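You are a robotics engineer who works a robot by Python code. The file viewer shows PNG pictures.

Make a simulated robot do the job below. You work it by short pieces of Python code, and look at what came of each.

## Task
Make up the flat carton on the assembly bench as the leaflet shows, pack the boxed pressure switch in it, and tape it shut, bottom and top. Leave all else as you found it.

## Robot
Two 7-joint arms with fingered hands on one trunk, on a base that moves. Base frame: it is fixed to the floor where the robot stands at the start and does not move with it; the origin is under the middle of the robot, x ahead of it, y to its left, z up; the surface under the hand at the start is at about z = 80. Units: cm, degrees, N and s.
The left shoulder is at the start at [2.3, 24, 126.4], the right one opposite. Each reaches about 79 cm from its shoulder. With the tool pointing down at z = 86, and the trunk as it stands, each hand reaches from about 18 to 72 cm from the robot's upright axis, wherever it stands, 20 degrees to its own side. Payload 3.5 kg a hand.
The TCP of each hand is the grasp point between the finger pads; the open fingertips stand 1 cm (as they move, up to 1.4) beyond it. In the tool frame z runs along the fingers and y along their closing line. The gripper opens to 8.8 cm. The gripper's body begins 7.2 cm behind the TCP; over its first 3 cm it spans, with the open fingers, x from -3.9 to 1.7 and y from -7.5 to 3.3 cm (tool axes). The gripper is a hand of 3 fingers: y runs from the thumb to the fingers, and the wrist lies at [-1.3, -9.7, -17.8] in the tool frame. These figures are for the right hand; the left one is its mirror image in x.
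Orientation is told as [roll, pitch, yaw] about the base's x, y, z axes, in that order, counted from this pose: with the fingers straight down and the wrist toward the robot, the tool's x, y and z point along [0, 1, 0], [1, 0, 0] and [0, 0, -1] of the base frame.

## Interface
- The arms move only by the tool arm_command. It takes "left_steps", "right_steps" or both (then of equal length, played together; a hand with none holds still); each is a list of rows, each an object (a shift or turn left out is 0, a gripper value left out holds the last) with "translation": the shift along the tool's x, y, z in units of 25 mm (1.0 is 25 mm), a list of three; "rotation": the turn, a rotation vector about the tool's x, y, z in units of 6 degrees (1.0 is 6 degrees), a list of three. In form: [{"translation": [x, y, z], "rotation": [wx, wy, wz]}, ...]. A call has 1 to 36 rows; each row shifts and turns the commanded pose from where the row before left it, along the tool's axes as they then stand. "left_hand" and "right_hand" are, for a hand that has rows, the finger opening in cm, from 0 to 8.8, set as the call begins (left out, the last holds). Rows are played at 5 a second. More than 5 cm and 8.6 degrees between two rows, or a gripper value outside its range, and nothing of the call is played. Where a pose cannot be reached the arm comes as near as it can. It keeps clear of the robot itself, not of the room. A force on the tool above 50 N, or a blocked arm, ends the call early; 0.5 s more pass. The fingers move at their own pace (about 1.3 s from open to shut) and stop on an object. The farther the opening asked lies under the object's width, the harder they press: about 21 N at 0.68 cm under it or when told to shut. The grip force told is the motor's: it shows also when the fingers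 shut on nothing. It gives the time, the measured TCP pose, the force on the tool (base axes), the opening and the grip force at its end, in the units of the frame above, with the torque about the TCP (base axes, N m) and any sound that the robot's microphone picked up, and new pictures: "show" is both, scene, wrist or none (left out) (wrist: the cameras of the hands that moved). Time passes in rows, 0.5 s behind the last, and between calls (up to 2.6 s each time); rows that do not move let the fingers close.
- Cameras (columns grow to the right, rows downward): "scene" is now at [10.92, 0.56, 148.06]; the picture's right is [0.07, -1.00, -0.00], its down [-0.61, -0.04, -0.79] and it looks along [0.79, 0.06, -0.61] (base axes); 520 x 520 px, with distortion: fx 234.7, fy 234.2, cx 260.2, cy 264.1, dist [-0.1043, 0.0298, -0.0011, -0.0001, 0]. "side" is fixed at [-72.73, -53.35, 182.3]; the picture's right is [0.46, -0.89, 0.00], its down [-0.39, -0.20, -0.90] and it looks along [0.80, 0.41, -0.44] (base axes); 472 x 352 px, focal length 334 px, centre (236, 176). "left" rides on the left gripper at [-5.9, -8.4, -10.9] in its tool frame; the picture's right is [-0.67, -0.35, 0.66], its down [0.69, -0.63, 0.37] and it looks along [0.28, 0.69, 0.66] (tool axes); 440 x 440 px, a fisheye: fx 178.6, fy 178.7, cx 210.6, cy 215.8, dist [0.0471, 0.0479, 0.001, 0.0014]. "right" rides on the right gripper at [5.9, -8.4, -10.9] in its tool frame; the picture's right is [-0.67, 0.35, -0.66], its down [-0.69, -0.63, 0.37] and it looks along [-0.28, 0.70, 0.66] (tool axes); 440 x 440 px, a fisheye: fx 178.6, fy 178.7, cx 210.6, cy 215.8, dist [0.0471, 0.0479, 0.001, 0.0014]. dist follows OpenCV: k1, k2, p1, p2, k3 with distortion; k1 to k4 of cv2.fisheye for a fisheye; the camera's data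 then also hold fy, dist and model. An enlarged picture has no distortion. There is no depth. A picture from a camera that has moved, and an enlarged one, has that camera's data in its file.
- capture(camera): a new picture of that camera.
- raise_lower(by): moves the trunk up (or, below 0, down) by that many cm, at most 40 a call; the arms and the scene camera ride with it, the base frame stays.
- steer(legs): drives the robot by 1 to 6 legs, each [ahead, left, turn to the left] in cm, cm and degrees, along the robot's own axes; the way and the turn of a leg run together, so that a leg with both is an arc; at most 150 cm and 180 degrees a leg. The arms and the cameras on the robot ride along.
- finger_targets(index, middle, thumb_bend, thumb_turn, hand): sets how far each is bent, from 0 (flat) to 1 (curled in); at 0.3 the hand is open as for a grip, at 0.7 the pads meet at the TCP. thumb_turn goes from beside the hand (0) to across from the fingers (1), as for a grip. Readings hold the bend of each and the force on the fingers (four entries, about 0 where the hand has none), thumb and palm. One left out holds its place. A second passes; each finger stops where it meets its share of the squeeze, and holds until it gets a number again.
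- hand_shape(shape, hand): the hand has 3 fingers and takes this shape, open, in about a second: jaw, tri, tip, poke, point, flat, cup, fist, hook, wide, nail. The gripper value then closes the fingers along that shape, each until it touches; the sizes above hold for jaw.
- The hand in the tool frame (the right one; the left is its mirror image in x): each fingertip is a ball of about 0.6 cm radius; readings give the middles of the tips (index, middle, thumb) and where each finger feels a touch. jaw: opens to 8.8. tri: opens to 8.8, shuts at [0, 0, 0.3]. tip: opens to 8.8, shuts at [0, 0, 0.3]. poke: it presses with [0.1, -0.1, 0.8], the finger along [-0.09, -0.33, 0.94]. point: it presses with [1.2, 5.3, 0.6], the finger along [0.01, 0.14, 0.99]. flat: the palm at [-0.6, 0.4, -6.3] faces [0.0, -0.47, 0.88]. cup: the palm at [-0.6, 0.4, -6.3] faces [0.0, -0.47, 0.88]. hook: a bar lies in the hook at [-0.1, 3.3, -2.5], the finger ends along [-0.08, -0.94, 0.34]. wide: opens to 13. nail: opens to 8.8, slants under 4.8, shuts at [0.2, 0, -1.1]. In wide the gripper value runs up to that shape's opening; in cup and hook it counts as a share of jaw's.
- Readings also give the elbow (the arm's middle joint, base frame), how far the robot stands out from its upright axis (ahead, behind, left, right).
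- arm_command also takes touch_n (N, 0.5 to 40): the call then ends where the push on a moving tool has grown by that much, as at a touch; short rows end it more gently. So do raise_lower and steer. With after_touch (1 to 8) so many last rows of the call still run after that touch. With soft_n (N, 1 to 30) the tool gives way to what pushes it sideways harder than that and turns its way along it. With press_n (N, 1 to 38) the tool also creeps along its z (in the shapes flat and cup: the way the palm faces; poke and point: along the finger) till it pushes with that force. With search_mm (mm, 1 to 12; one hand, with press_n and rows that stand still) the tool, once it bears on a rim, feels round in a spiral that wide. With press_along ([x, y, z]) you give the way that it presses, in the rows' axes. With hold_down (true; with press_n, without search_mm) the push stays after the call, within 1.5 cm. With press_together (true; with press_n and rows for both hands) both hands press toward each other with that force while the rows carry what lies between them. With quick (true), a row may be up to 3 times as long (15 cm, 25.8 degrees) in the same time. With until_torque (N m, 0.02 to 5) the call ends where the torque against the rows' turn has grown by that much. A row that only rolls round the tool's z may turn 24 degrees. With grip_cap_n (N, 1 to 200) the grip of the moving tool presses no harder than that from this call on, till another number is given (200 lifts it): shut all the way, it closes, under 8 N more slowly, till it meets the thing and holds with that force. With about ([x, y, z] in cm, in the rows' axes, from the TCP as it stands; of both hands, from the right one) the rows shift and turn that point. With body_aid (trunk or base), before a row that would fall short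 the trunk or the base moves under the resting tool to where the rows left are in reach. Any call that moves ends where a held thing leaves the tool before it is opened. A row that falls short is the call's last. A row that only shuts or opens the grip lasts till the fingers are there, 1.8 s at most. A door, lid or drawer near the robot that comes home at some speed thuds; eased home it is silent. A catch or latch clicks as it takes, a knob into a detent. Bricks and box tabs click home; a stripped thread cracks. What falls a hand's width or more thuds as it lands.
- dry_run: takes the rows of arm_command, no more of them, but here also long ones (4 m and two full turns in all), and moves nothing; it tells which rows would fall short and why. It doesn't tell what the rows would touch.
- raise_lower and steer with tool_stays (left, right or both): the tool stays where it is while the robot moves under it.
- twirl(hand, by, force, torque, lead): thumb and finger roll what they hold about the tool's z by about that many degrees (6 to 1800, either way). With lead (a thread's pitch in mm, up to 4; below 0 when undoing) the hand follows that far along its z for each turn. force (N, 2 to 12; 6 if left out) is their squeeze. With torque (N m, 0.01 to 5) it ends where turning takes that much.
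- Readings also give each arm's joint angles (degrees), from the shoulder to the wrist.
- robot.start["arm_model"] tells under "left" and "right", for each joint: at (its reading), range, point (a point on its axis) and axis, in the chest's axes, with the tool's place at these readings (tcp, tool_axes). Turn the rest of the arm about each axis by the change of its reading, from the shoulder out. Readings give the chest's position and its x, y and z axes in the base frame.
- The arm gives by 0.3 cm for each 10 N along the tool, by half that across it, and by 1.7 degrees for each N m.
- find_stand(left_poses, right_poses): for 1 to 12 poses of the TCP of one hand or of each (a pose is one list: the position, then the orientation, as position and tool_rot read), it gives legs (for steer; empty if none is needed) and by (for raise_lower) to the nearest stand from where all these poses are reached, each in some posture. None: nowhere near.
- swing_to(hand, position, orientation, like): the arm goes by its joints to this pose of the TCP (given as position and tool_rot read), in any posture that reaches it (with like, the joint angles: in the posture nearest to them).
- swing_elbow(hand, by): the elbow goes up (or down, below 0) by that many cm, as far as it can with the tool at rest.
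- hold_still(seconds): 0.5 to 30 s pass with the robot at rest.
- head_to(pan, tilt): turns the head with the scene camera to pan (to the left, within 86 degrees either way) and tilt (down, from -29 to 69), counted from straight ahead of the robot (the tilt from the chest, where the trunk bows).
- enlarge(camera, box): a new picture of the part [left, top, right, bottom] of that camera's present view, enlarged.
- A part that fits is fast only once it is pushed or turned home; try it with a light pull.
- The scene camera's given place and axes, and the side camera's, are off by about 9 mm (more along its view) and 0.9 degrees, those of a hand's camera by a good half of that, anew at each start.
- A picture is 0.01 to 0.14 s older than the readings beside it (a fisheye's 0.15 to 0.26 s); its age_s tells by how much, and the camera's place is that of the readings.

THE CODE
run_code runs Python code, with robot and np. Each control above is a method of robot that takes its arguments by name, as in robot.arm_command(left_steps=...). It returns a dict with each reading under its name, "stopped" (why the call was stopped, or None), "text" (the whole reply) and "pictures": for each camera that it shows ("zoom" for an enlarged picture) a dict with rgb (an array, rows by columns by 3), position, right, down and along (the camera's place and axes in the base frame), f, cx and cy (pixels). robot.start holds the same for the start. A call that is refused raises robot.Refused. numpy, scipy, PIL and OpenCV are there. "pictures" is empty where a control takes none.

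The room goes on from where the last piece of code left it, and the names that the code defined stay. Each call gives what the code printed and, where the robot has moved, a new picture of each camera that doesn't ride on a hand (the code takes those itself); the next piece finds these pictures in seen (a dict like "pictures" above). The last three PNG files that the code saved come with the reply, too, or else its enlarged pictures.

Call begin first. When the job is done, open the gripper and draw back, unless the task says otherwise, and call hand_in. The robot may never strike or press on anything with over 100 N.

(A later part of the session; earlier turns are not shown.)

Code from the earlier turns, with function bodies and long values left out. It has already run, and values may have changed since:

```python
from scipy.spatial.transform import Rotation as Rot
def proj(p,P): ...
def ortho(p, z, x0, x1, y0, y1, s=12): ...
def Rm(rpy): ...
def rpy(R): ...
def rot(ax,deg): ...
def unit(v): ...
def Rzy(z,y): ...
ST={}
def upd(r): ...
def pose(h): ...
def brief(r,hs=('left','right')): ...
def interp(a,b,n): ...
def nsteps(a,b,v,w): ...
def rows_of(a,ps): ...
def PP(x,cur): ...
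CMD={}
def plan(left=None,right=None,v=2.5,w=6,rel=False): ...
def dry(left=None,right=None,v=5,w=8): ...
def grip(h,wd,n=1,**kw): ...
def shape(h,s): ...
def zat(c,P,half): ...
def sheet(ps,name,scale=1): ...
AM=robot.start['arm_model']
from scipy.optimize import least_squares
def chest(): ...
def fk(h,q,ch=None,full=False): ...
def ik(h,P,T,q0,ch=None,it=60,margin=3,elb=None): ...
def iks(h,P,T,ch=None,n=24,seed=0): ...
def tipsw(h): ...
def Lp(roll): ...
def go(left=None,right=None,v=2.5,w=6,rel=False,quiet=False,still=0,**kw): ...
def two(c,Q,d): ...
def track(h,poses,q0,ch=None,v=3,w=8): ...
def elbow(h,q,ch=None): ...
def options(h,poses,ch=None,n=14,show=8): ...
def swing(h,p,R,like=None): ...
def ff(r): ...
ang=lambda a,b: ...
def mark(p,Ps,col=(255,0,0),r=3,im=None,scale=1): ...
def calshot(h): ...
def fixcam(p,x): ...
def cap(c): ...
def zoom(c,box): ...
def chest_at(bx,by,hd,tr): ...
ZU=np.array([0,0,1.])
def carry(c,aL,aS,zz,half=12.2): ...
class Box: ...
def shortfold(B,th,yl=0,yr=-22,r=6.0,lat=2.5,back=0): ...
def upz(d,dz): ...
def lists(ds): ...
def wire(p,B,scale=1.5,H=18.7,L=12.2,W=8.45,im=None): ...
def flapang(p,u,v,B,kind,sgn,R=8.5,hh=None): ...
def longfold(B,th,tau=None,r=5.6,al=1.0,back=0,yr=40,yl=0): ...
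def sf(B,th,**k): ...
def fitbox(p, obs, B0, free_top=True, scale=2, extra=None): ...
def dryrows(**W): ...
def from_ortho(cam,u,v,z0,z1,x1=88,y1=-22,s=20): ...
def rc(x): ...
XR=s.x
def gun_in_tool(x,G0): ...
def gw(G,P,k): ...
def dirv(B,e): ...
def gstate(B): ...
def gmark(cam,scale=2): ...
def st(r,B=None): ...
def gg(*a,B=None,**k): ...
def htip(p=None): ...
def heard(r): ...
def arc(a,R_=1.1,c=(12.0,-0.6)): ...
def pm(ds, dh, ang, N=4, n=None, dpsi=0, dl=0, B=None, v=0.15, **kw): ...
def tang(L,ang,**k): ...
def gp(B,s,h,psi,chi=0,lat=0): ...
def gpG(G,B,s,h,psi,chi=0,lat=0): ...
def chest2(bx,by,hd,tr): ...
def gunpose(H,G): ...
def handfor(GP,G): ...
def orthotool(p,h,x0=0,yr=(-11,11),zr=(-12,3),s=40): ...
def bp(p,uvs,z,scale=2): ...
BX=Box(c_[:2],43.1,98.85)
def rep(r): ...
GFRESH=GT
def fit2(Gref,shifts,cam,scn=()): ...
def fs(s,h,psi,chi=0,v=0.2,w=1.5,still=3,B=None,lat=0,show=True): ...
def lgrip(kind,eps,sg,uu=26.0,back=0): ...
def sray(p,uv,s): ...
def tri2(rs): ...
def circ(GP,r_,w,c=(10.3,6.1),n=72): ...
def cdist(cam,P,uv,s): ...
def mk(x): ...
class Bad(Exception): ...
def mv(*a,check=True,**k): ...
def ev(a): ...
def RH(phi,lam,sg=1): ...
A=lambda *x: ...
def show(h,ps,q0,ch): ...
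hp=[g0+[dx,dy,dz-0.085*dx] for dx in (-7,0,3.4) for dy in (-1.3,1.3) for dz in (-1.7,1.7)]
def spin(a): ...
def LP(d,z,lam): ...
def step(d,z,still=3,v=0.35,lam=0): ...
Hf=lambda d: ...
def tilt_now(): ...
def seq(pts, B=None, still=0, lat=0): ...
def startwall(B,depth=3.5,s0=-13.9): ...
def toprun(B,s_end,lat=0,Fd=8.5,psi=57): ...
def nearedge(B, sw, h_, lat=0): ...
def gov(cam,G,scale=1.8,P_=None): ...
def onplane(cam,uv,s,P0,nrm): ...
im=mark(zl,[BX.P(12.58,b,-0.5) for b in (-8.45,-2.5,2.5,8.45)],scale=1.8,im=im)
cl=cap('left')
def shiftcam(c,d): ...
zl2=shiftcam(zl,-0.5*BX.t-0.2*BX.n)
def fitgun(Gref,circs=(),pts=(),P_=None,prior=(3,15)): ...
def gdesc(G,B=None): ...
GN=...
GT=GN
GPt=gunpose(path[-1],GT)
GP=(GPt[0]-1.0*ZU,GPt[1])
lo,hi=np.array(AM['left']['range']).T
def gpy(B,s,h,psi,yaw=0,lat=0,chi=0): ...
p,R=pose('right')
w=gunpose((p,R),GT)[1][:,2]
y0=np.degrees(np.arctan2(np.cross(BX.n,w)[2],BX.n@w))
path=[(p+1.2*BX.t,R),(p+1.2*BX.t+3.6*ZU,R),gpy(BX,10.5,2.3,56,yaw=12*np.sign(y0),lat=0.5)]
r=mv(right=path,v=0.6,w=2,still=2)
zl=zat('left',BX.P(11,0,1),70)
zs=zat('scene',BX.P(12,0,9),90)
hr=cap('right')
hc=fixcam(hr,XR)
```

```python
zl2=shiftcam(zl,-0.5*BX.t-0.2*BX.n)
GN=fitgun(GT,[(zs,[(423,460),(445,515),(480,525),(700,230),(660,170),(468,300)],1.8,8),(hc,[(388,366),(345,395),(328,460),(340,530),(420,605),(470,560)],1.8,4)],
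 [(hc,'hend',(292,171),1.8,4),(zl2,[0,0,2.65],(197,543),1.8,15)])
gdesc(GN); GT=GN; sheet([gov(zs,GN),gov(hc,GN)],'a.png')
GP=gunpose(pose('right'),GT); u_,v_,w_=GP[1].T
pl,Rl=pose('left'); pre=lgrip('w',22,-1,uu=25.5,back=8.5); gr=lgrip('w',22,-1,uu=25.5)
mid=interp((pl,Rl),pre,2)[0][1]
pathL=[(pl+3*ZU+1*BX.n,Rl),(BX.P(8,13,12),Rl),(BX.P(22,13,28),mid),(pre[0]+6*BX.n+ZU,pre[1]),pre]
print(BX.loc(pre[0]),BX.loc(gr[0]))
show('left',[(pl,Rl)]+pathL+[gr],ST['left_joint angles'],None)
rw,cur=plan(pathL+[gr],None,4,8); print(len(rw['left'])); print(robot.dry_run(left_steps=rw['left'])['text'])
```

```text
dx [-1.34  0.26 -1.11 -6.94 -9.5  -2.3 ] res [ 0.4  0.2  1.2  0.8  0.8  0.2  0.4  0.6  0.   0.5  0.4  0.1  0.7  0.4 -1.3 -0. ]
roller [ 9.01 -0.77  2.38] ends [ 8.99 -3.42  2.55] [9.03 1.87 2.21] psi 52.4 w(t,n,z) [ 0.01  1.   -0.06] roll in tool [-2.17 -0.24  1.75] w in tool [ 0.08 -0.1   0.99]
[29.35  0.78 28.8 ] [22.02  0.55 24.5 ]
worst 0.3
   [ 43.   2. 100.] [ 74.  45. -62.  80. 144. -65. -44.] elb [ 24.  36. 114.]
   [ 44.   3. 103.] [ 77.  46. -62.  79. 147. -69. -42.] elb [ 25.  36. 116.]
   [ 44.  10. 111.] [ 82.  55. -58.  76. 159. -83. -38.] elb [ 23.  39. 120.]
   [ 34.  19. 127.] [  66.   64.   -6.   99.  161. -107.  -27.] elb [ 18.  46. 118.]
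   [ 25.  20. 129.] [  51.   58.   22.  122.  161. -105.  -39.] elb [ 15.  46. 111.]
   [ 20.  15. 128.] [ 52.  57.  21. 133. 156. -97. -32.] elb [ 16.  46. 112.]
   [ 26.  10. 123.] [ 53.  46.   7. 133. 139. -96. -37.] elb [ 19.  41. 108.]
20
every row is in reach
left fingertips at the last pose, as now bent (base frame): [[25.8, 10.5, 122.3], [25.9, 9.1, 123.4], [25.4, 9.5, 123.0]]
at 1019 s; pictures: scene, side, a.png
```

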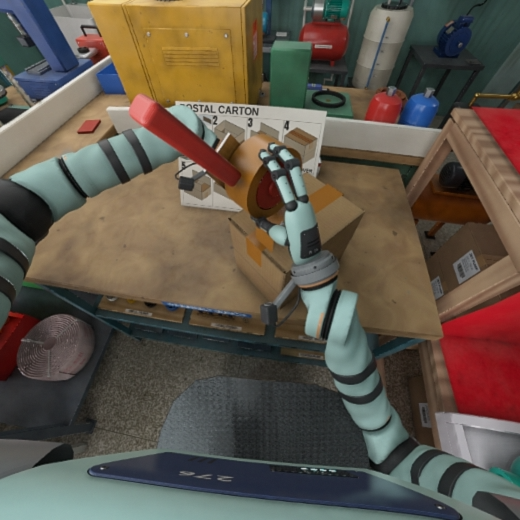

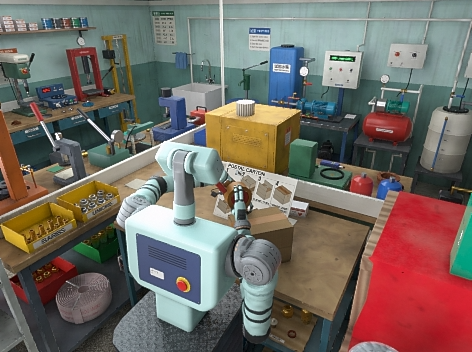

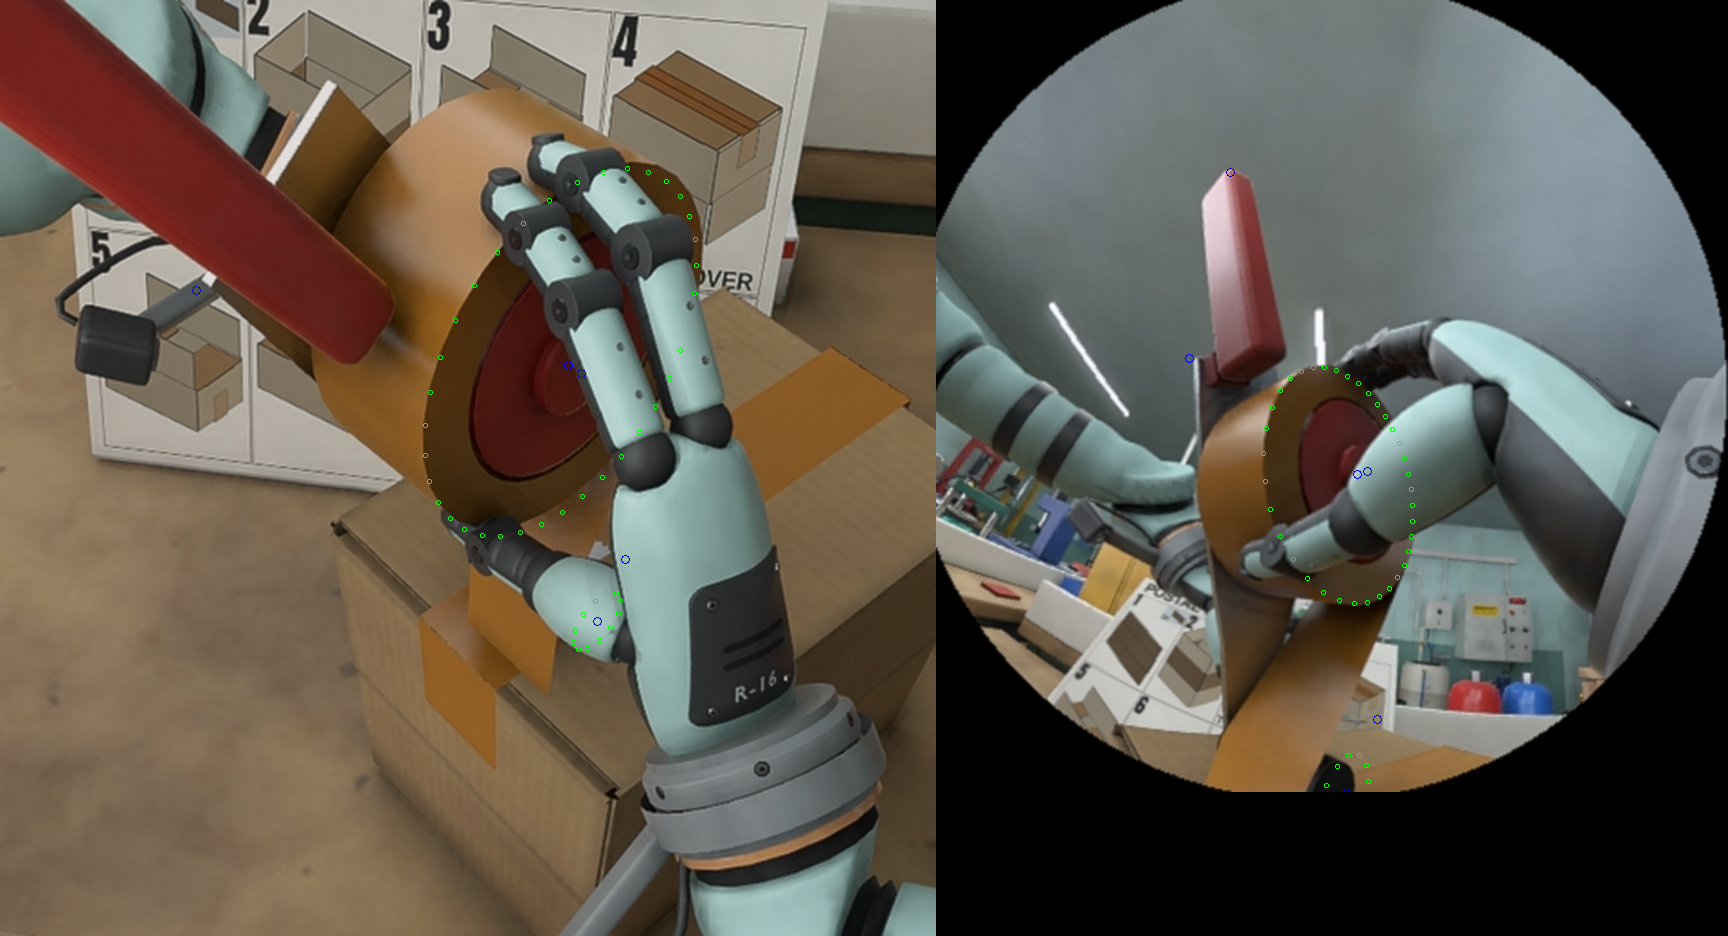

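```python
p,R=pose('right')
r=mv(right=(p+1.0*BX.t+1.3*BX.n-0.4*ZU,R),v=0.4,still=2); st(r)
for i in range(7):
    F=np.array(r['right_mean force'])+[0,0,4.3]; print(np.round(F,1),np.round(gstate(BX),2),r['right_gripper_width'])
    if F[2]>1.3 and i>0: break
    r=mv(right=(CMD['right'][0]-0.17*ZU,R),rel=True,still=2,check=False)
zl=zat('left',BX.P(11,0,1),70); gov(shiftcam(zl,-0.5*BX.t-0.2*BX.n),GT).save('b.png')
```

```text
gun [ 9.94  0.56  2.12 52.38] F t,n,z [-0.47 -0.65  0.2 ] M [ 0.04  0.04 -0.01] L [ 0.65 -0.33 13.  ] touch [[0.33, 4.78, -0.41], [-1.05, 5.41, 0.07], [-0.08, -4.5, -1.19]] elb [ -2. -22.  88.]
[ 0.1 -0.   0.1] [ 9.94  0.56  2.12 52.38] 8.62
[-0.2  0.1  0.4] [ 9.88  0.58  1.74 52.39] 8.62
[-0.3  0.2  0.4] [10.02  0.51  1.54 52.39] 8.54
[ 0.2 -0.1 -0.2] [10.12  0.65  1.54 52.38] 8.54
[ 0.2 -0.   0.7] [ 9.96  0.46  1.19 52.39] 8.54
[-0.3 -0.1  0.5] [10.02  0.66  1.13 52.38] 8.54
[-0.2 -0.1  2.1] [ 9.97  0.62  1.05 52.27] 8.53
at 1025 s; pictures: scene, side, b.png
```

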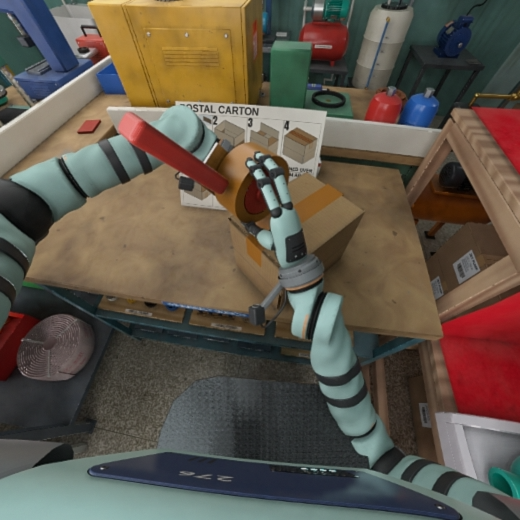

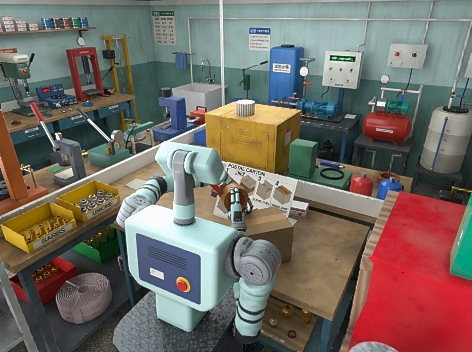

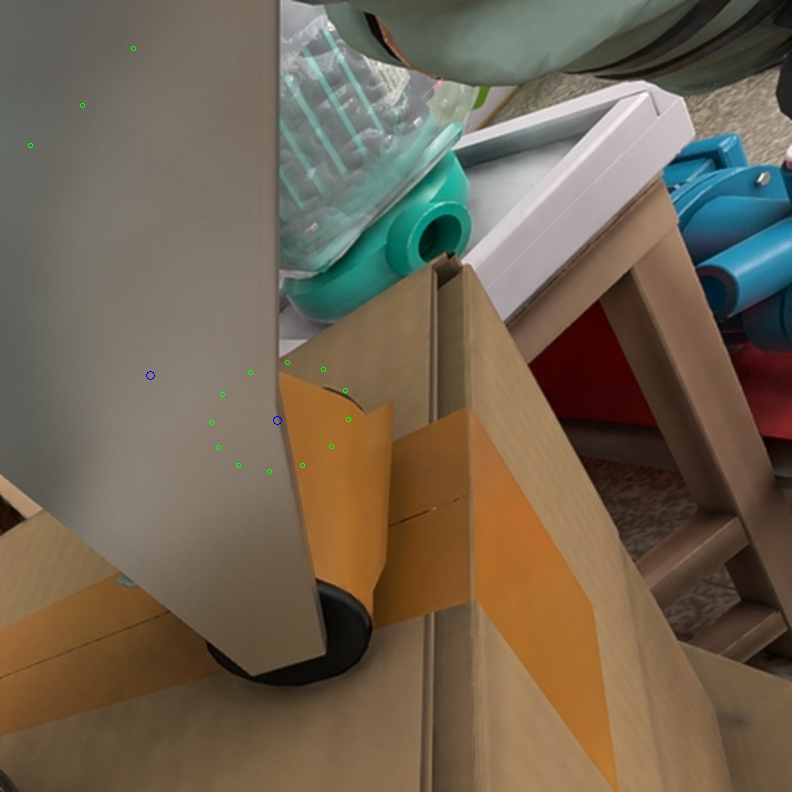

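```python
GP=gunpose(pose('right'),GT); u_,v_,w_=GP[1].T
pl,Rl=pose('left'); pre=lgrip('w',22,-1,uu=25.5,back=8.5); gr=lgrip('w',22,-1,uu=25.5)
mid=interp((pl,Rl),pre,2)[0][1]
pathL=[(pl+3*ZU+1.5*BX.n,Rl),(BX.P(8,14,12),Rl),(BX.P(22,15,28),mid),(pre[0]+8*BX.n+ZU,pre[1])]
r=mv(left=pathL,v=3,w=7); brief(r)
r=mv(left=pre,v=2,left_hand=7.5,still=2); brief(r); rep(r)
cl=cap('left'); zs=zat('scene',gr[0],100); hc=fixcam(cap('right'),XR)
hp=[GP[0]+GP[1]@np.array([a,b,c]) for a in (25.5,29) for b in (2.7,4.9) for c in (-1.95,1.15)]
im=mark(zs,hp,scale=1.8,col=(0,255,0)); im=mark(zs,tipsw('left'),scale=1.8,col=(0,0,255),im=im)
im2=mark(cl,hp,scale=1.8,col=(0,255,0)); im2=mark(cl,tipsw('left'),scale=1.8,col=(0,0,255),im=im2)
sheet([im,im2],'a.png'); gov(hc,GT).save('b.png')
```

```text
Traceback (most recent call last):
  File "code201", line 6, in <module>
    r=mv(left=pathL,v=3,w=7); brief(r)
  File "code154", line 8, in mv
    if 'every row' not in d['text']: raise Bad('dry run: '+d['text'][:400])
                                     ^^^^^^^^^^^^^^^^^^^^^^^^^^^^^^^^^^^^^^
Bad: dry run: left hand would fall short: row 18, 19 (row 18: joint 5 at its end (1 is at the shoulder); short by 0.8 cm and 2.0 degrees; another posture of the arm reaches the last pose; with body_aid the robot looks for a place from which the rows are in reach)
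left fingertips at the last pose, as now bent (base frame): [[26.3, 23.1, 126.3], [26.3, 21.8, 127.4], [25.9, 22.2, 126.9]]
at 1025 s; pictures: scene, side
```

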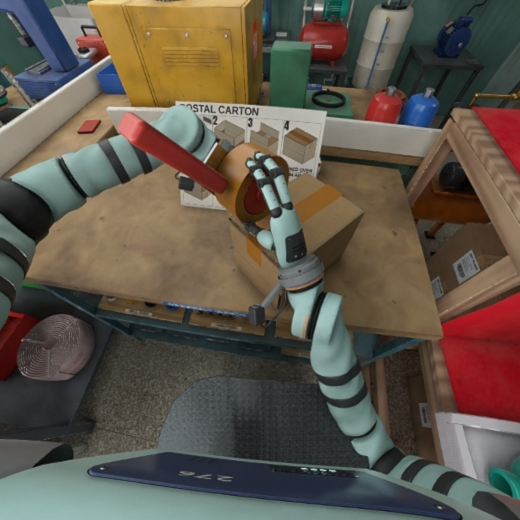

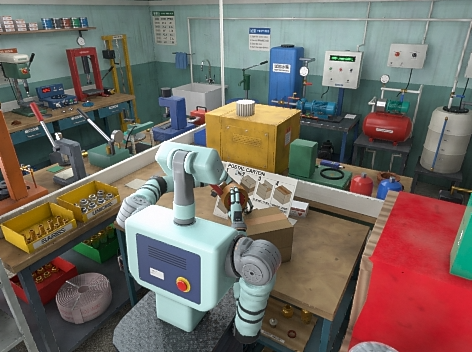

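```python
def dr(left=None,right=None,v=3,w=7):
    rw,cur=plan(left,right,v,w)
    if len(next(iter(rw.values())))>36: rw,cur=plan(left,right,6,15)
    t=robot.dry_run(**{h+'_steps':rw[h][:36] for h in rw})['text'].split('\n')[0]; return t[:170]
for eps in (0,10,22):
  for lat in (11,13):
    pre=lgrip('w',eps,-1,uu=25.5,back=7.5); gr=lgrip('w',eps,-1,uu=25.5)
    ii=interp((pl,Rl),pre,4)
    pathL=[(pl+3*ZU+1.5*BX.n,Rl),(BX.P(8,lat,13),Rl),(BX.P(20,lat,27),ii[1][1]),(pre[0]+5*BX.n+ZU,pre[1]),pre,gr]
    print(eps,lat,dr(pathL))
```

```text
0 11 left hand would fall short: row 14, 15, 16, 17 (row 14: joint 5 at its end (1 is at the shoulder); short by 1.6 cm and 4.0 degrees; another posture of the arm reaches the
0 13 left hand would fall short: row 13, 14, 15, 16, 17 (row 13: joint 5 at its end (1 is at the shoulder); short by 0.7 cm and 1.0 degrees; another posture of the arm reaches
10 11 left hand would fall short: row 17, 18 (row 17: joint 5 at its end (1 is at the shoulder); short by 1.7 cm and 5.0 degrees; another posture of the arm reaches the last po
10 13 left hand would fall short: row 17, 18 (row 17: joint 5 at its end (1 is at the shoulder); short by 2.4 cm and 6.0 degrees; another posture of the arm reaches the last po
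22 11 every row is in reach
22 13 every row is in reach
at 1025 s; pictures: scene, side
```

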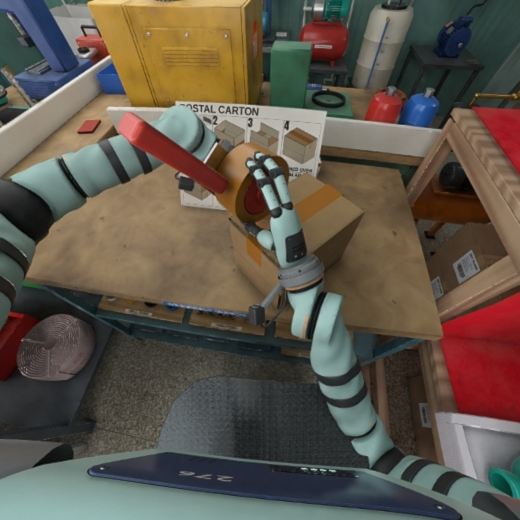

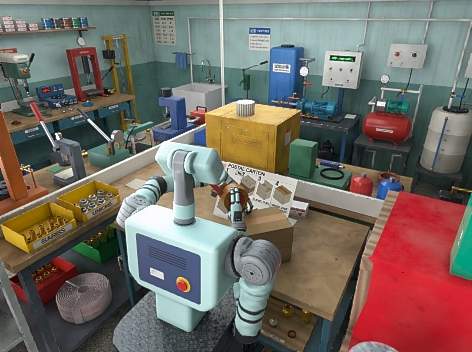

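```python
pre=lgrip('w',25,-1,uu=25.5,back=7.5); gr=lgrip('w',25,-1,uu=25.5); ii=interp((pl,Rl),pre,4); lat=12.5
pathL=[(pl+3*ZU+1.5*BX.n,Rl),(BX.P(8,lat,13),Rl),(BX.P(20,lat,27),ii[1][1]),(pre[0]+6*BX.n+ZU,pre[1])]
LHOLD=(pl,Rl)
r=mv(left=pathL,v=3,w=7); brief(r)
r=mv(left=pre,v=2,left_hand=7.0,still=2); brief(r); rep(r); print(r['left_joint angles'])
cl=cap('left'); zs=zat('scene',gr[0],100); hc=fixcam(cap('right'),XR)
hp=[GP[0]+GP[1]@np.array([a,b,c]) for a in (25.5,29) for b in (2.7,4.9) for c in (-1.95,1.15)]
im=mark(zs,hp,scale=1.8,col=(0,255,0)); im=mark(zs,tipsw('left'),scale=1.8,col=(0,0,255),im=im)
im2=mark(cl,hp,scale=1.8,col=(0,255,0)); im2=mark(cl,tipsw('left'),scale=1.8,col=(0,0,255),im=im2)
sheet([im,im2],'a.png'); gov(hc,GT).save('b.png')
```

```text
heard: rip
L [ 25.22  20.74 125.93] [  62.5   -3.4 -132.7] F [0.5 0.4 0.1] M [ 0.    0.03 -0.03] w 0.01 g 21.0 elb [  8.  50. 112.]
R [ 31.35   3.88 112.17] [ 96.5 -79.8 -54.5] F [-0.2 -1.1 -0.6] M [-0.05 -0.02  0.  ] w 8.53 g 20.7 elb [ -4. -21.  88.]
  > right_touch: [[0.4, 4.92, -0.52], [-1.03, 5.44, 0.2], [-0.08, -4.34, -1.19]]
  > heard: rip
heard: rip
L [ 21.02  16.28 125.15] [  62.5   -3.4 -132.6] F [ 0.7  0.1 -0.1] M [0.   0.01 0.  ] w 6.83 g 0.0 elb [  8.  50. 112.]
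R [ 31.35   3.89 112.17] [ 96.3 -79.6 -54.6] F [-1.1  0.2  0.1] M [-0.05 -0.06  0.01] w 8.53 g 21.6 elb [ -4. -21.  89.]
  > right_touch: [[0.23, 4.88, -0.48], [-1.0, 5.43, 0.23], [-0.08, -4.44, -1.16]]
  > heard: rip
w 8.53 [5.0, 15.1, 0.0, 0.0, 19.8, 0.0] tips [[0.42, 5.16, -0.04], [-1.04, 5.8, 0.17], [-0.07, -4.94, 0.1]] touch [[0.23, 4.88, -0.48], [-1.0, 5.43, 0.23], [-0.08, -4.44, -1.16]] F [-1.1, 0.2, 0.1] [31.35, 3.89, 112.17]
[34.0, 69.6, 24.3, 135.6, 157.2, -80.1, -57.0]
at 1032 s; pictures: scene, side, a.png, b.png
```

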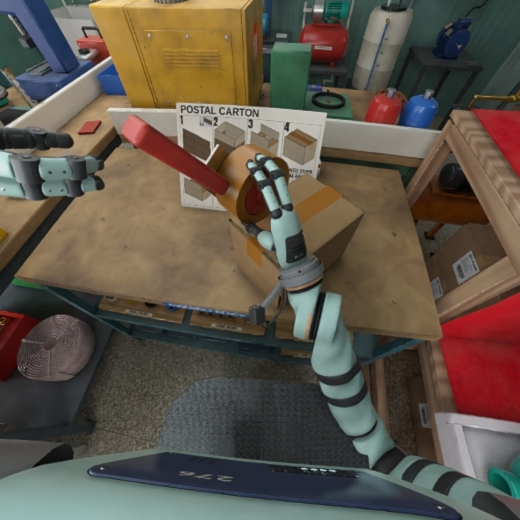

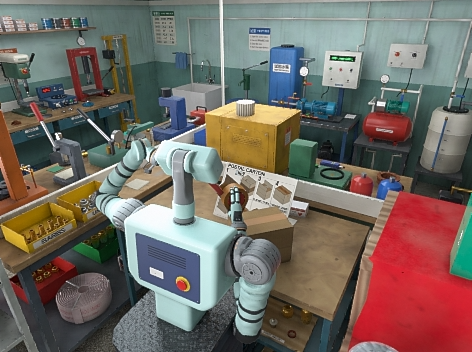

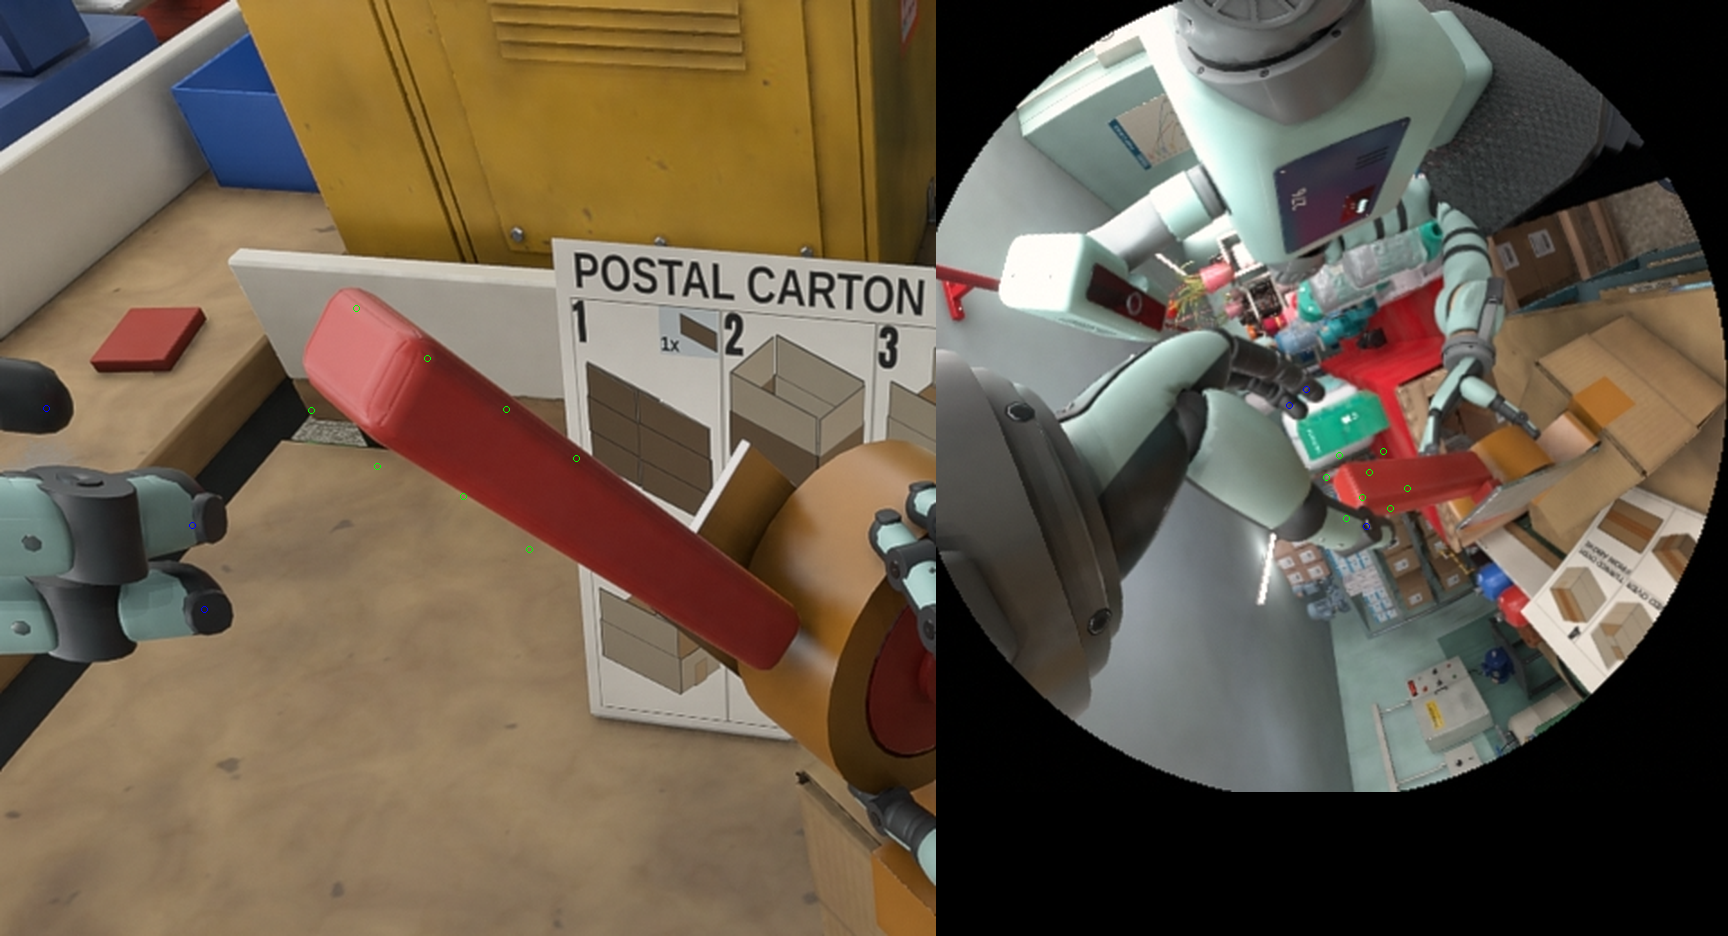

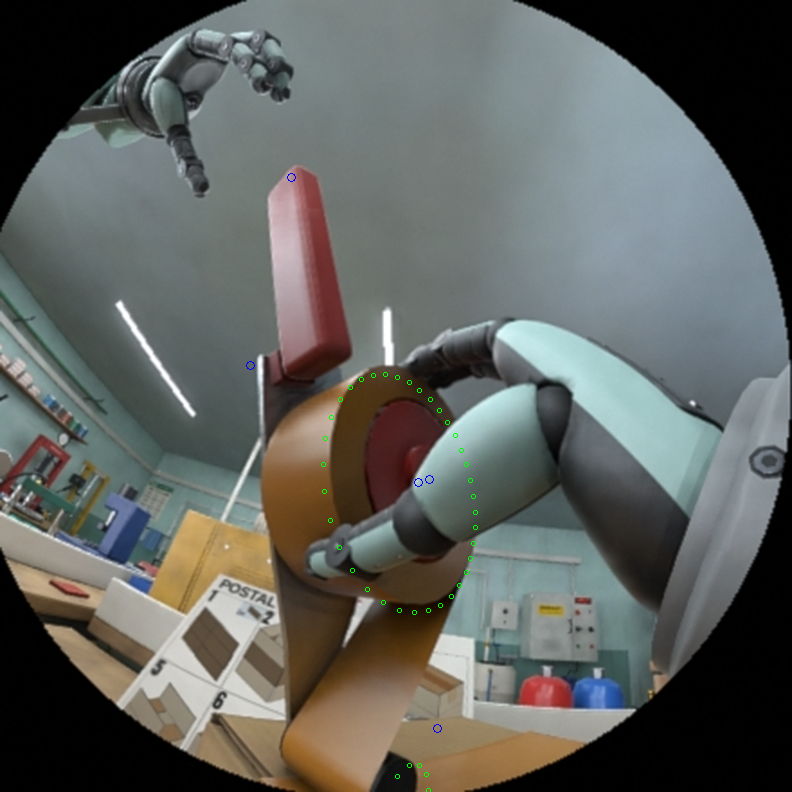

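```python
E,res=tri2([sray(zs,(362,354),1.8),sray(cl,(411,487),1.8),sray(hc,(293,186),1.8)]); print(E,res,GP[1].T@(E-GP[0]))
E2,res=tri2([sray(zs,(362,354),1.8),sray(cl,(411,487),1.8)]); print(E2,res,GP[1].T@(E2-GP[0]))
print('left fingertip check',tri2([sray(zs,(198,517),1.8),sray(hc,(283,88),1.8)]),tipsw('left'))
print('corners',[np.round(GP[1].T@(onplane(zs,uv,1.8,E2,u_)-GP[0]),2) for uv in [(345,290),(422,342),(378,428),(305,360)]])
```

```text
[ 24.57  12.39 125.41] [0.34, 0.49, 0.34] [29.03  4.16 -0.6 ]
[ 24.77  12.7  125.25] [0.33, 0.33] [28.96  4.02 -0.23]
left fingertip check (array([ 18.55,  12.45, 126.38]), [0.03, 0.03]) [[ 18.29  13.27 124.79]
 [ 18.75  12.87 126.05]
 [ 23.95  19.23 124.75]]
corners [array([28.96,  5.07,  1.97]), array([28.96,  5.08, -1.45]), array([28.96,  3.28, -1.32]), array([28.96,  3.44,  2.31])]
at 1032 s; pictures: none, as the robot has not moved
```

```python
gr=(GP[0]+25.3*u_+3.65*v_-0.15*w_,gr[1]); pre=(gr[0]-7.5*gr[1][:,2],gr[1])
r=mv(left=[pre,gr],v=1.2,touch_n=4,still=1); brief(r)
if not r['bad']:
    r=upd(robot.arm_command(left_steps=[{}]*3,left_hand=4.3)); print(r['left_finger forces'],r['left_gripper_width'])
    r=upd(robot.arm_command(left_steps=[{}]*4,left_hand=0)); brief(r); print(r['left_finger forces'],r['left_fingertips'],r['left_touch'])
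cl=cap('left'); zs=zat('scene',BX.P(15,0,16),120); hc=fixcam(cap('right'),XR); sheet([zs,cl],'a.png',1.8); gov(hc,GT).save('b.png')
```

```text
L [ 26.15  11.35 122.43] [  63.1   -3.4 -132.6] F [-0.3 -0.3 -1.3] M [-0.01  0.01 -0.02] w 6.83 g 0.1 elb [ 12.  48. 111.]
R [ 31.36   3.87 112.17] [ 96.5 -79.7 -54.5] F [ 0.3  0.6 -0.3] M [-0.02 -0.03  0.01] w 8.53 g 21.0 elb [ -4. -21.  88.]
  > right_touch: [[0.29, 4.93, -0.56], [-1.08, 5.43, 0.2], [-0.1, -4.53, -1.1]]
[0.0, 0.0, 0.1, 0.1, 0.0, 0.0] 4.3
L [ 26.12  11.37 122.42] [  63.1   -3.4 -132.6] F [ 0.1 -0.2 -0.5] M [ 0.    0.   -0.01] w 2.74 g 21.0 elb [ 12.  48. 112.]
R [ 31.38   3.89 112.18] [ 96.6 -79.7 -54.7] F [ 0.4 -0.2  0.1] M [-0.02 -0.03 -0.03] w 8.53 g 20.9 elb [ -3. -21.  89.]
  > left_touch: [[-0.51, 1.72, 0.31], [0.96, 1.72, 0.27], [-0.02, -1.73, 0.21]]
  > right_touch: [[0.34, 4.95, -0.48], [-1.01, 5.4, 0.24], [-0.09, -4.39, -1.06]]
[12.6, 6.3, 0.1, 0.1, 18.4, 0.1] [[-0.49, 1.96, 0.31], [0.97, 2.14, 0.26], [-0.03, -2.07, 0.25]] [[-0.51, 1.72, 0.31], [0.96, 1.72, 0.27], [-0.02, -1.73, 0.21]]
at 1038 s; pictures: scene, side, a.png, b.png
```

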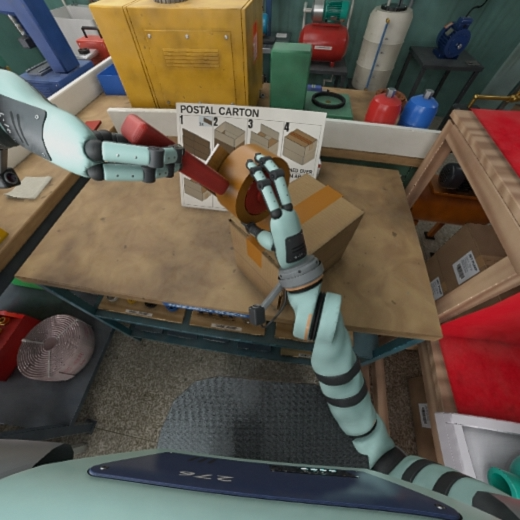

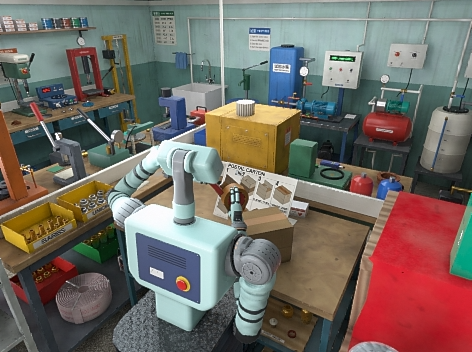

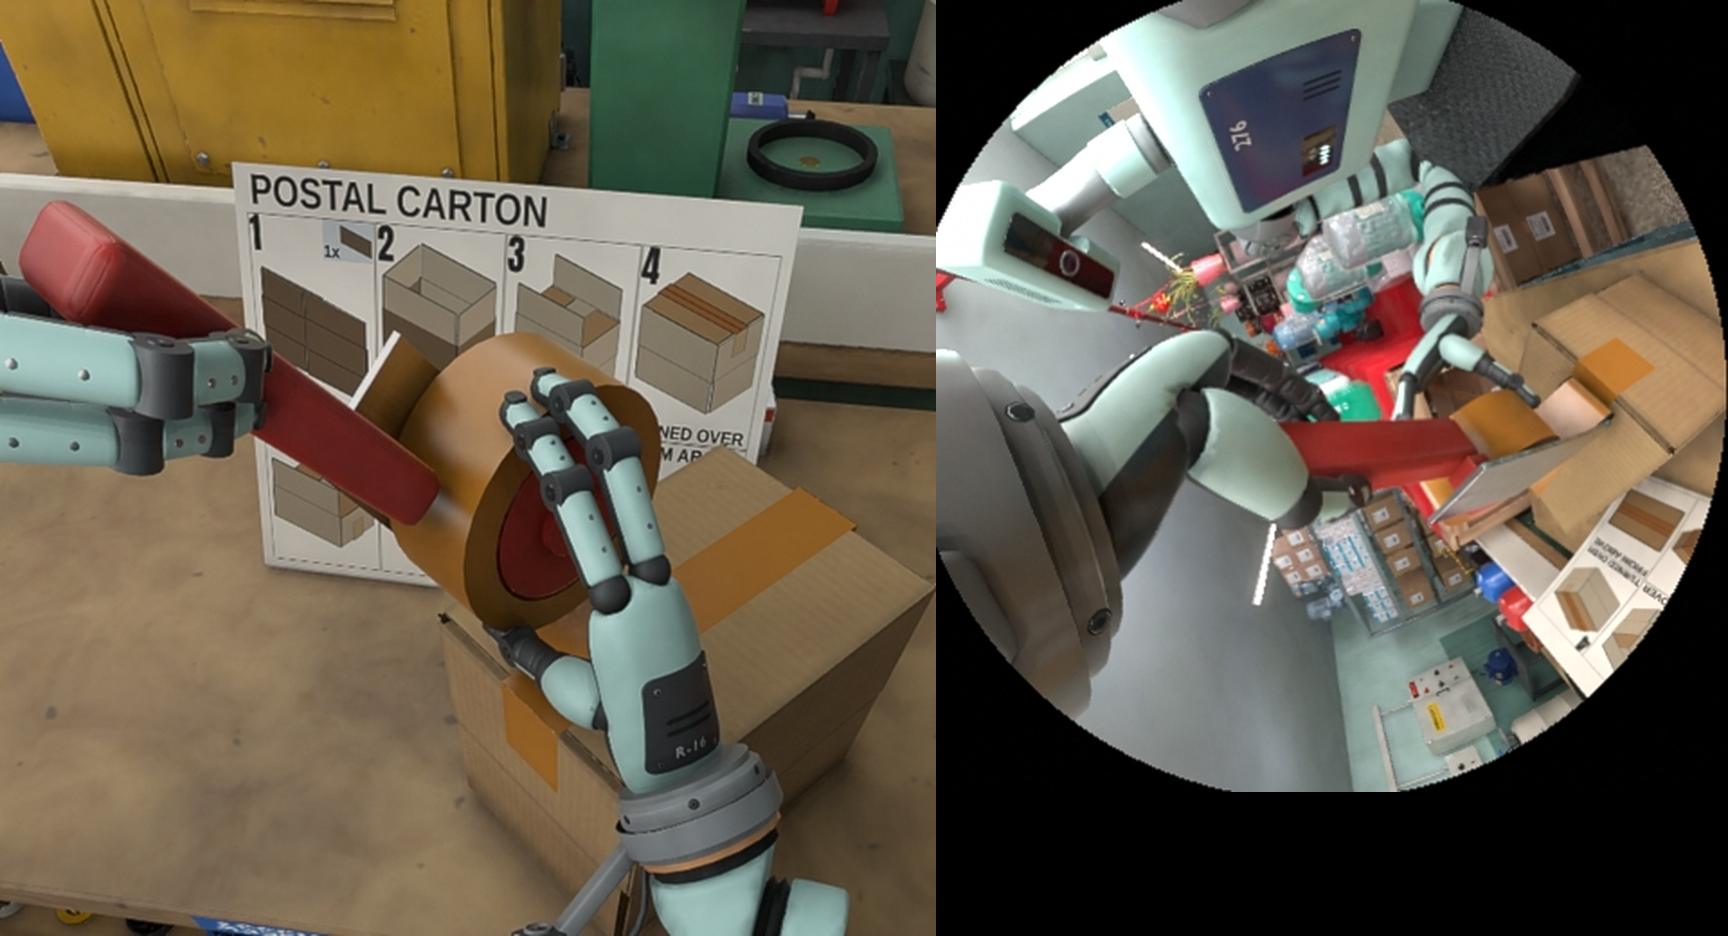

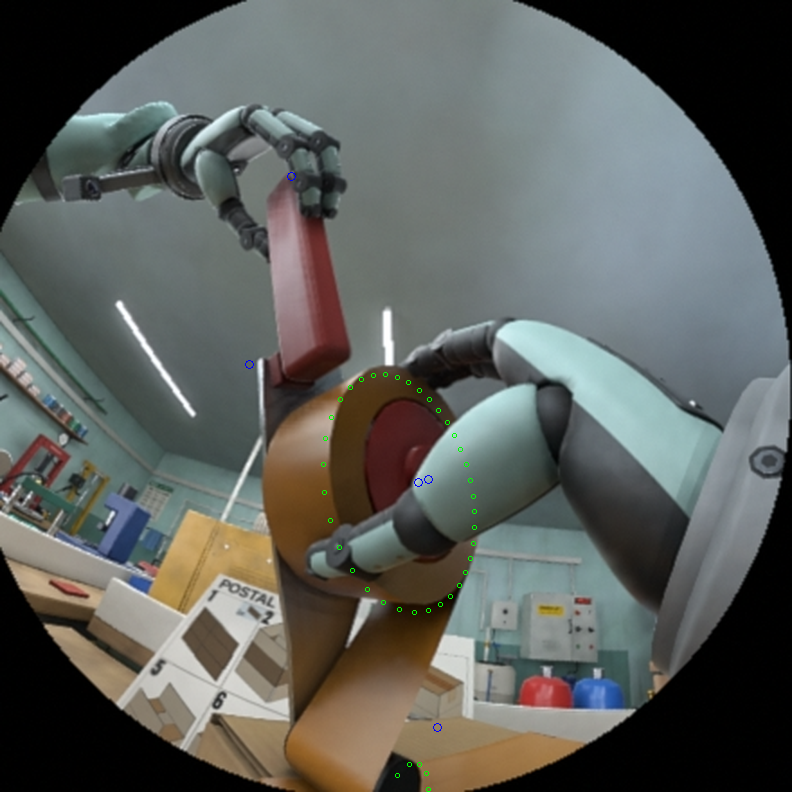

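```python
r=upd(robot.arm_command(right_steps=[{}]*4,right_hand=12.8)); CMD.pop('right',None); brief(r); rep(r); print(r['left_finger forces'])
hc=fixcam(cap('right'),XR); zs=zat('scene',BX.P(12,0,9),90); sheet([gov(zs,GT),gov(hc,GT)],'a.png')
```

```text
L [ 26.12  11.38 122.41] [  63.1   -3.4 -132.6] F [0.6 0.6 0.3] M [-0.01 -0.01 -0.01] w 2.61 g 20.5 elb [ 12.  48. 112.]
R [ 31.3    3.79 112.32] [ 96.5 -79.6 -54.6] F [-0.5  0.  -0.2] M [ 0.02 -0.03 -0.01] w 12.78 g 0.1 elb [ -3. -21.  89.]
  > left_touch: [[-0.52, 1.72, 0.34], [1.03, 1.71, 0.34], [0.03, -1.66, 0.15]]
w 12.78 [0.0, 0.0, 0.0, 0.0, 0.0, 0.0] tips [[0.47, 6.96, -1.16], [-0.95, 6.94, -0.94], [0.03, -6.95, -1.26]] touch None F [-0.5, 0.0, -0.2] [31.3, 3.79, 112.32]
[13.4, 6.8, 0.0, 0.0, 20.0, 0.0]
at 1041 s; pictures: scene, side, a.png
```

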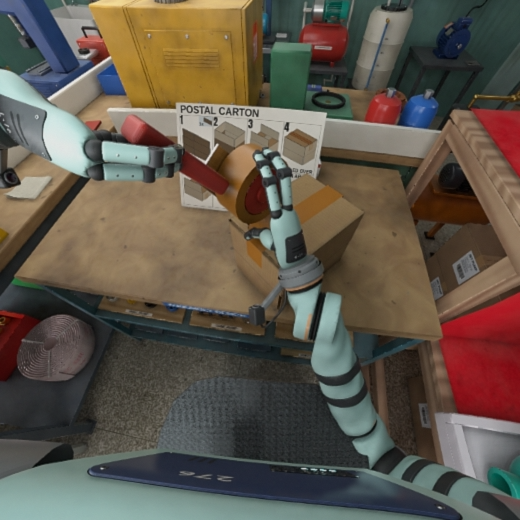

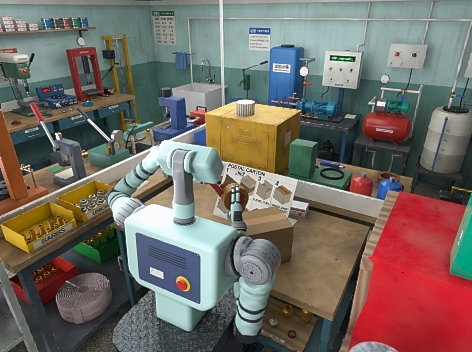

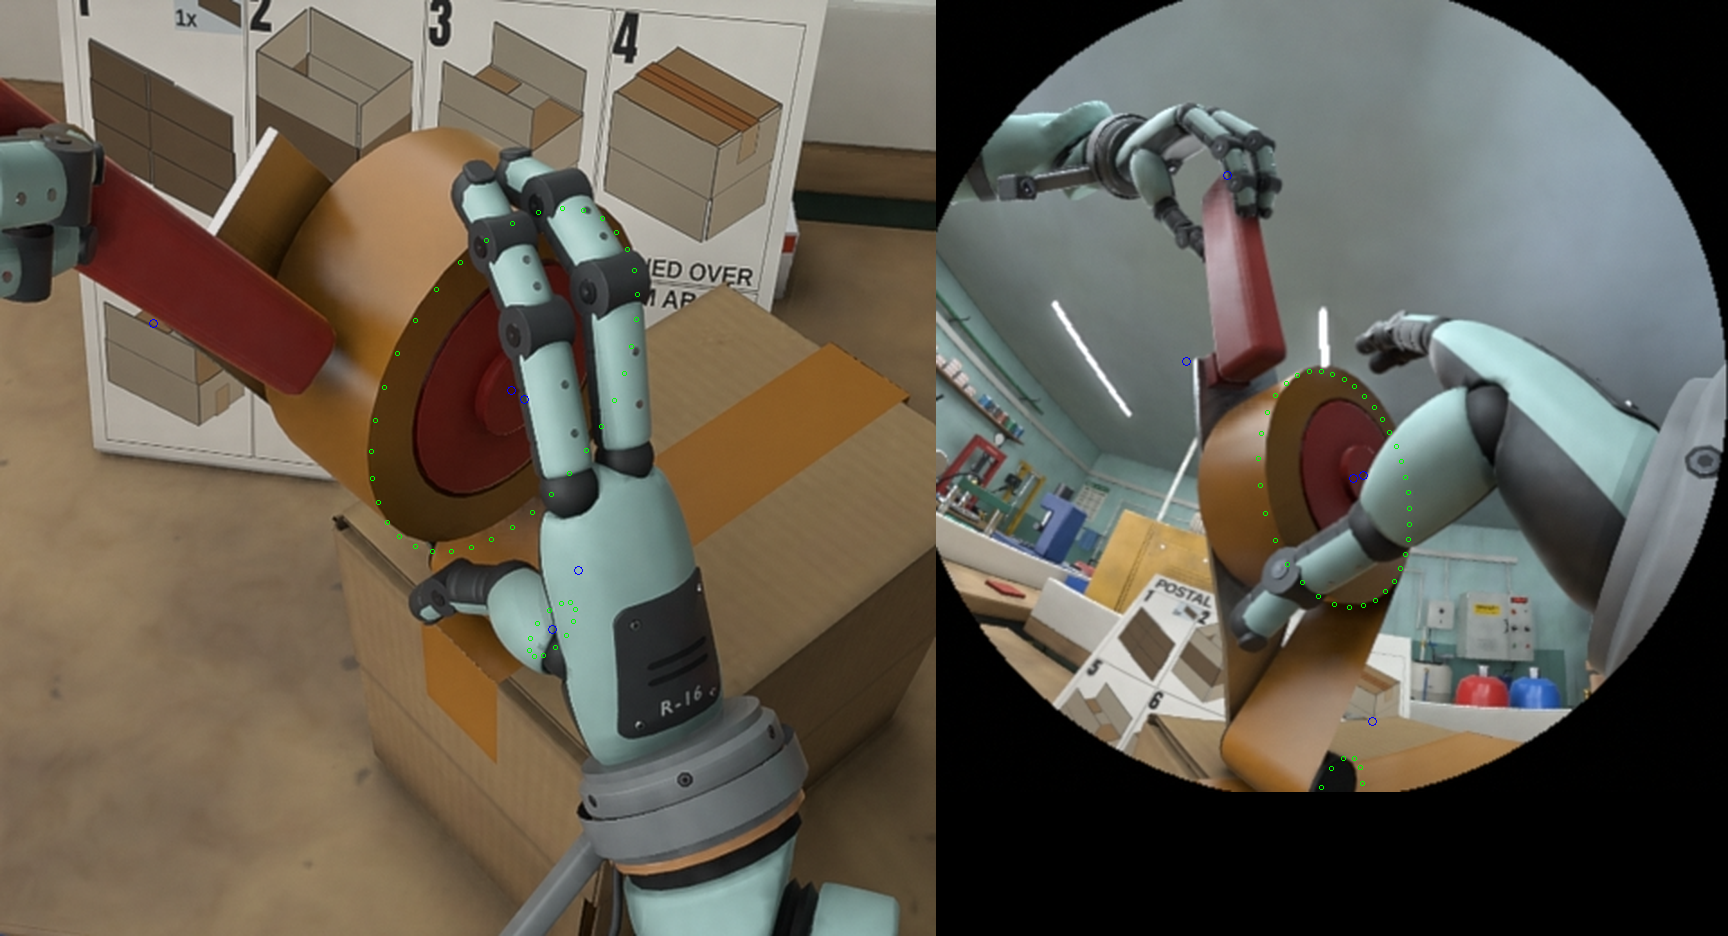

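```python
GN=fitgun(GT,[(zs,[(368,470),(390,520),(430,542),(500,520),(440,275),(632,240),(400,335)],1.8,6),(hc,[(388,367),(345,395),(331,460),(345,530),(420,606),(470,560)],1.8,4)],
 [(hc,'hend',(296,170),1.8,6),(zs,[29,4.0,-0.2],tuple((proj(zs,E2)[0]+.5)*1.8-.5),1.8,15),(hc,'roller',(398,785),1.8,15)])
gdesc(GN); GP=gunpose(pose('right'),GN)
GF2=(GFRESH[0]+[0,0.07,-0.25],GFRESH[1]); print(GF2[0]+GF2[1]@[10.3,6.1,0])
tg=handfor(GP,GF2); print(tg[0],rpy(tg[1]),pose('right')[1].T@(tg[0]-pose('right')[0]),np.degrees(Rot.from_matrix(pose('right')[1].T@tg[1]).as_rotvec()))
r=mv(right=tg,v=0.5,w=3,still=2); brief(r); rep(r)
hc=fixcam(cap('right'),XR); zs=zat('scene',BX.P(12,0,9),90); sheet([gov(zs,GF2),gov(hc,GF2)],'a.png')
```

```text
dx [-0.21  0.36  0.21 -0.1   0.71 -0.84] res [ 1.3  0.7  0.1  0.9  0.5  0.1  0.8  0.4  0.5  0.8  0.8  1.4  0.9 -0.3  0.4 -0.2 -0.3  0.7 -0.1]
roller [9.65 0.83 1.35] ends [ 9.61 -1.82  1.48] [9.68 3.48 1.21] psi 51.6 w(t,n,z) [ 0.01  1.   -0.05] roll in tool [-2.23  0.09  1.8 ] w in tool [ 0.09 -0.09  0.99]
[-0.1   0.04  1.07]
[ 33.33   2.61 112.04] [-69.63 -82.54 117.81] [-2.25  0.11  0.72] [  3.95   6.14 -17.39]
L [ 26.12  11.37 122.41] [  63.2   -3.4 -132.5] F [-0.1 -0.4 -0.2] M [0.05 0.01 0.  ] w 2.61 g 20.9 elb [ 12.  48. 111.]
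R [ 33.3    2.51 112.01] [-68.8 -82.8 117.3] F [-0.4 -0.1 -0.3] M [0.03 0.01 0.01] w 12.78 g 0.2 elb [  5. -31.  90.]
  > left_touch: [[-0.52, 1.67, 0.3], [1.02, 1.8, 0.3], [-0.01, -1.66, 0.16]]
w 12.78 [0.0, 0.0, 0.1, 0.1, 0.1, 0.1] tips [[0.47, 6.96, -1.16], [-0.95, 6.94, -0.94], [0.03, -6.95, -1.26]] touch None F [-0.4, -0.1, -0.3] [33.3, 2.51, 112.01]
at 1043 s; pictures: scene, side, a.png
```

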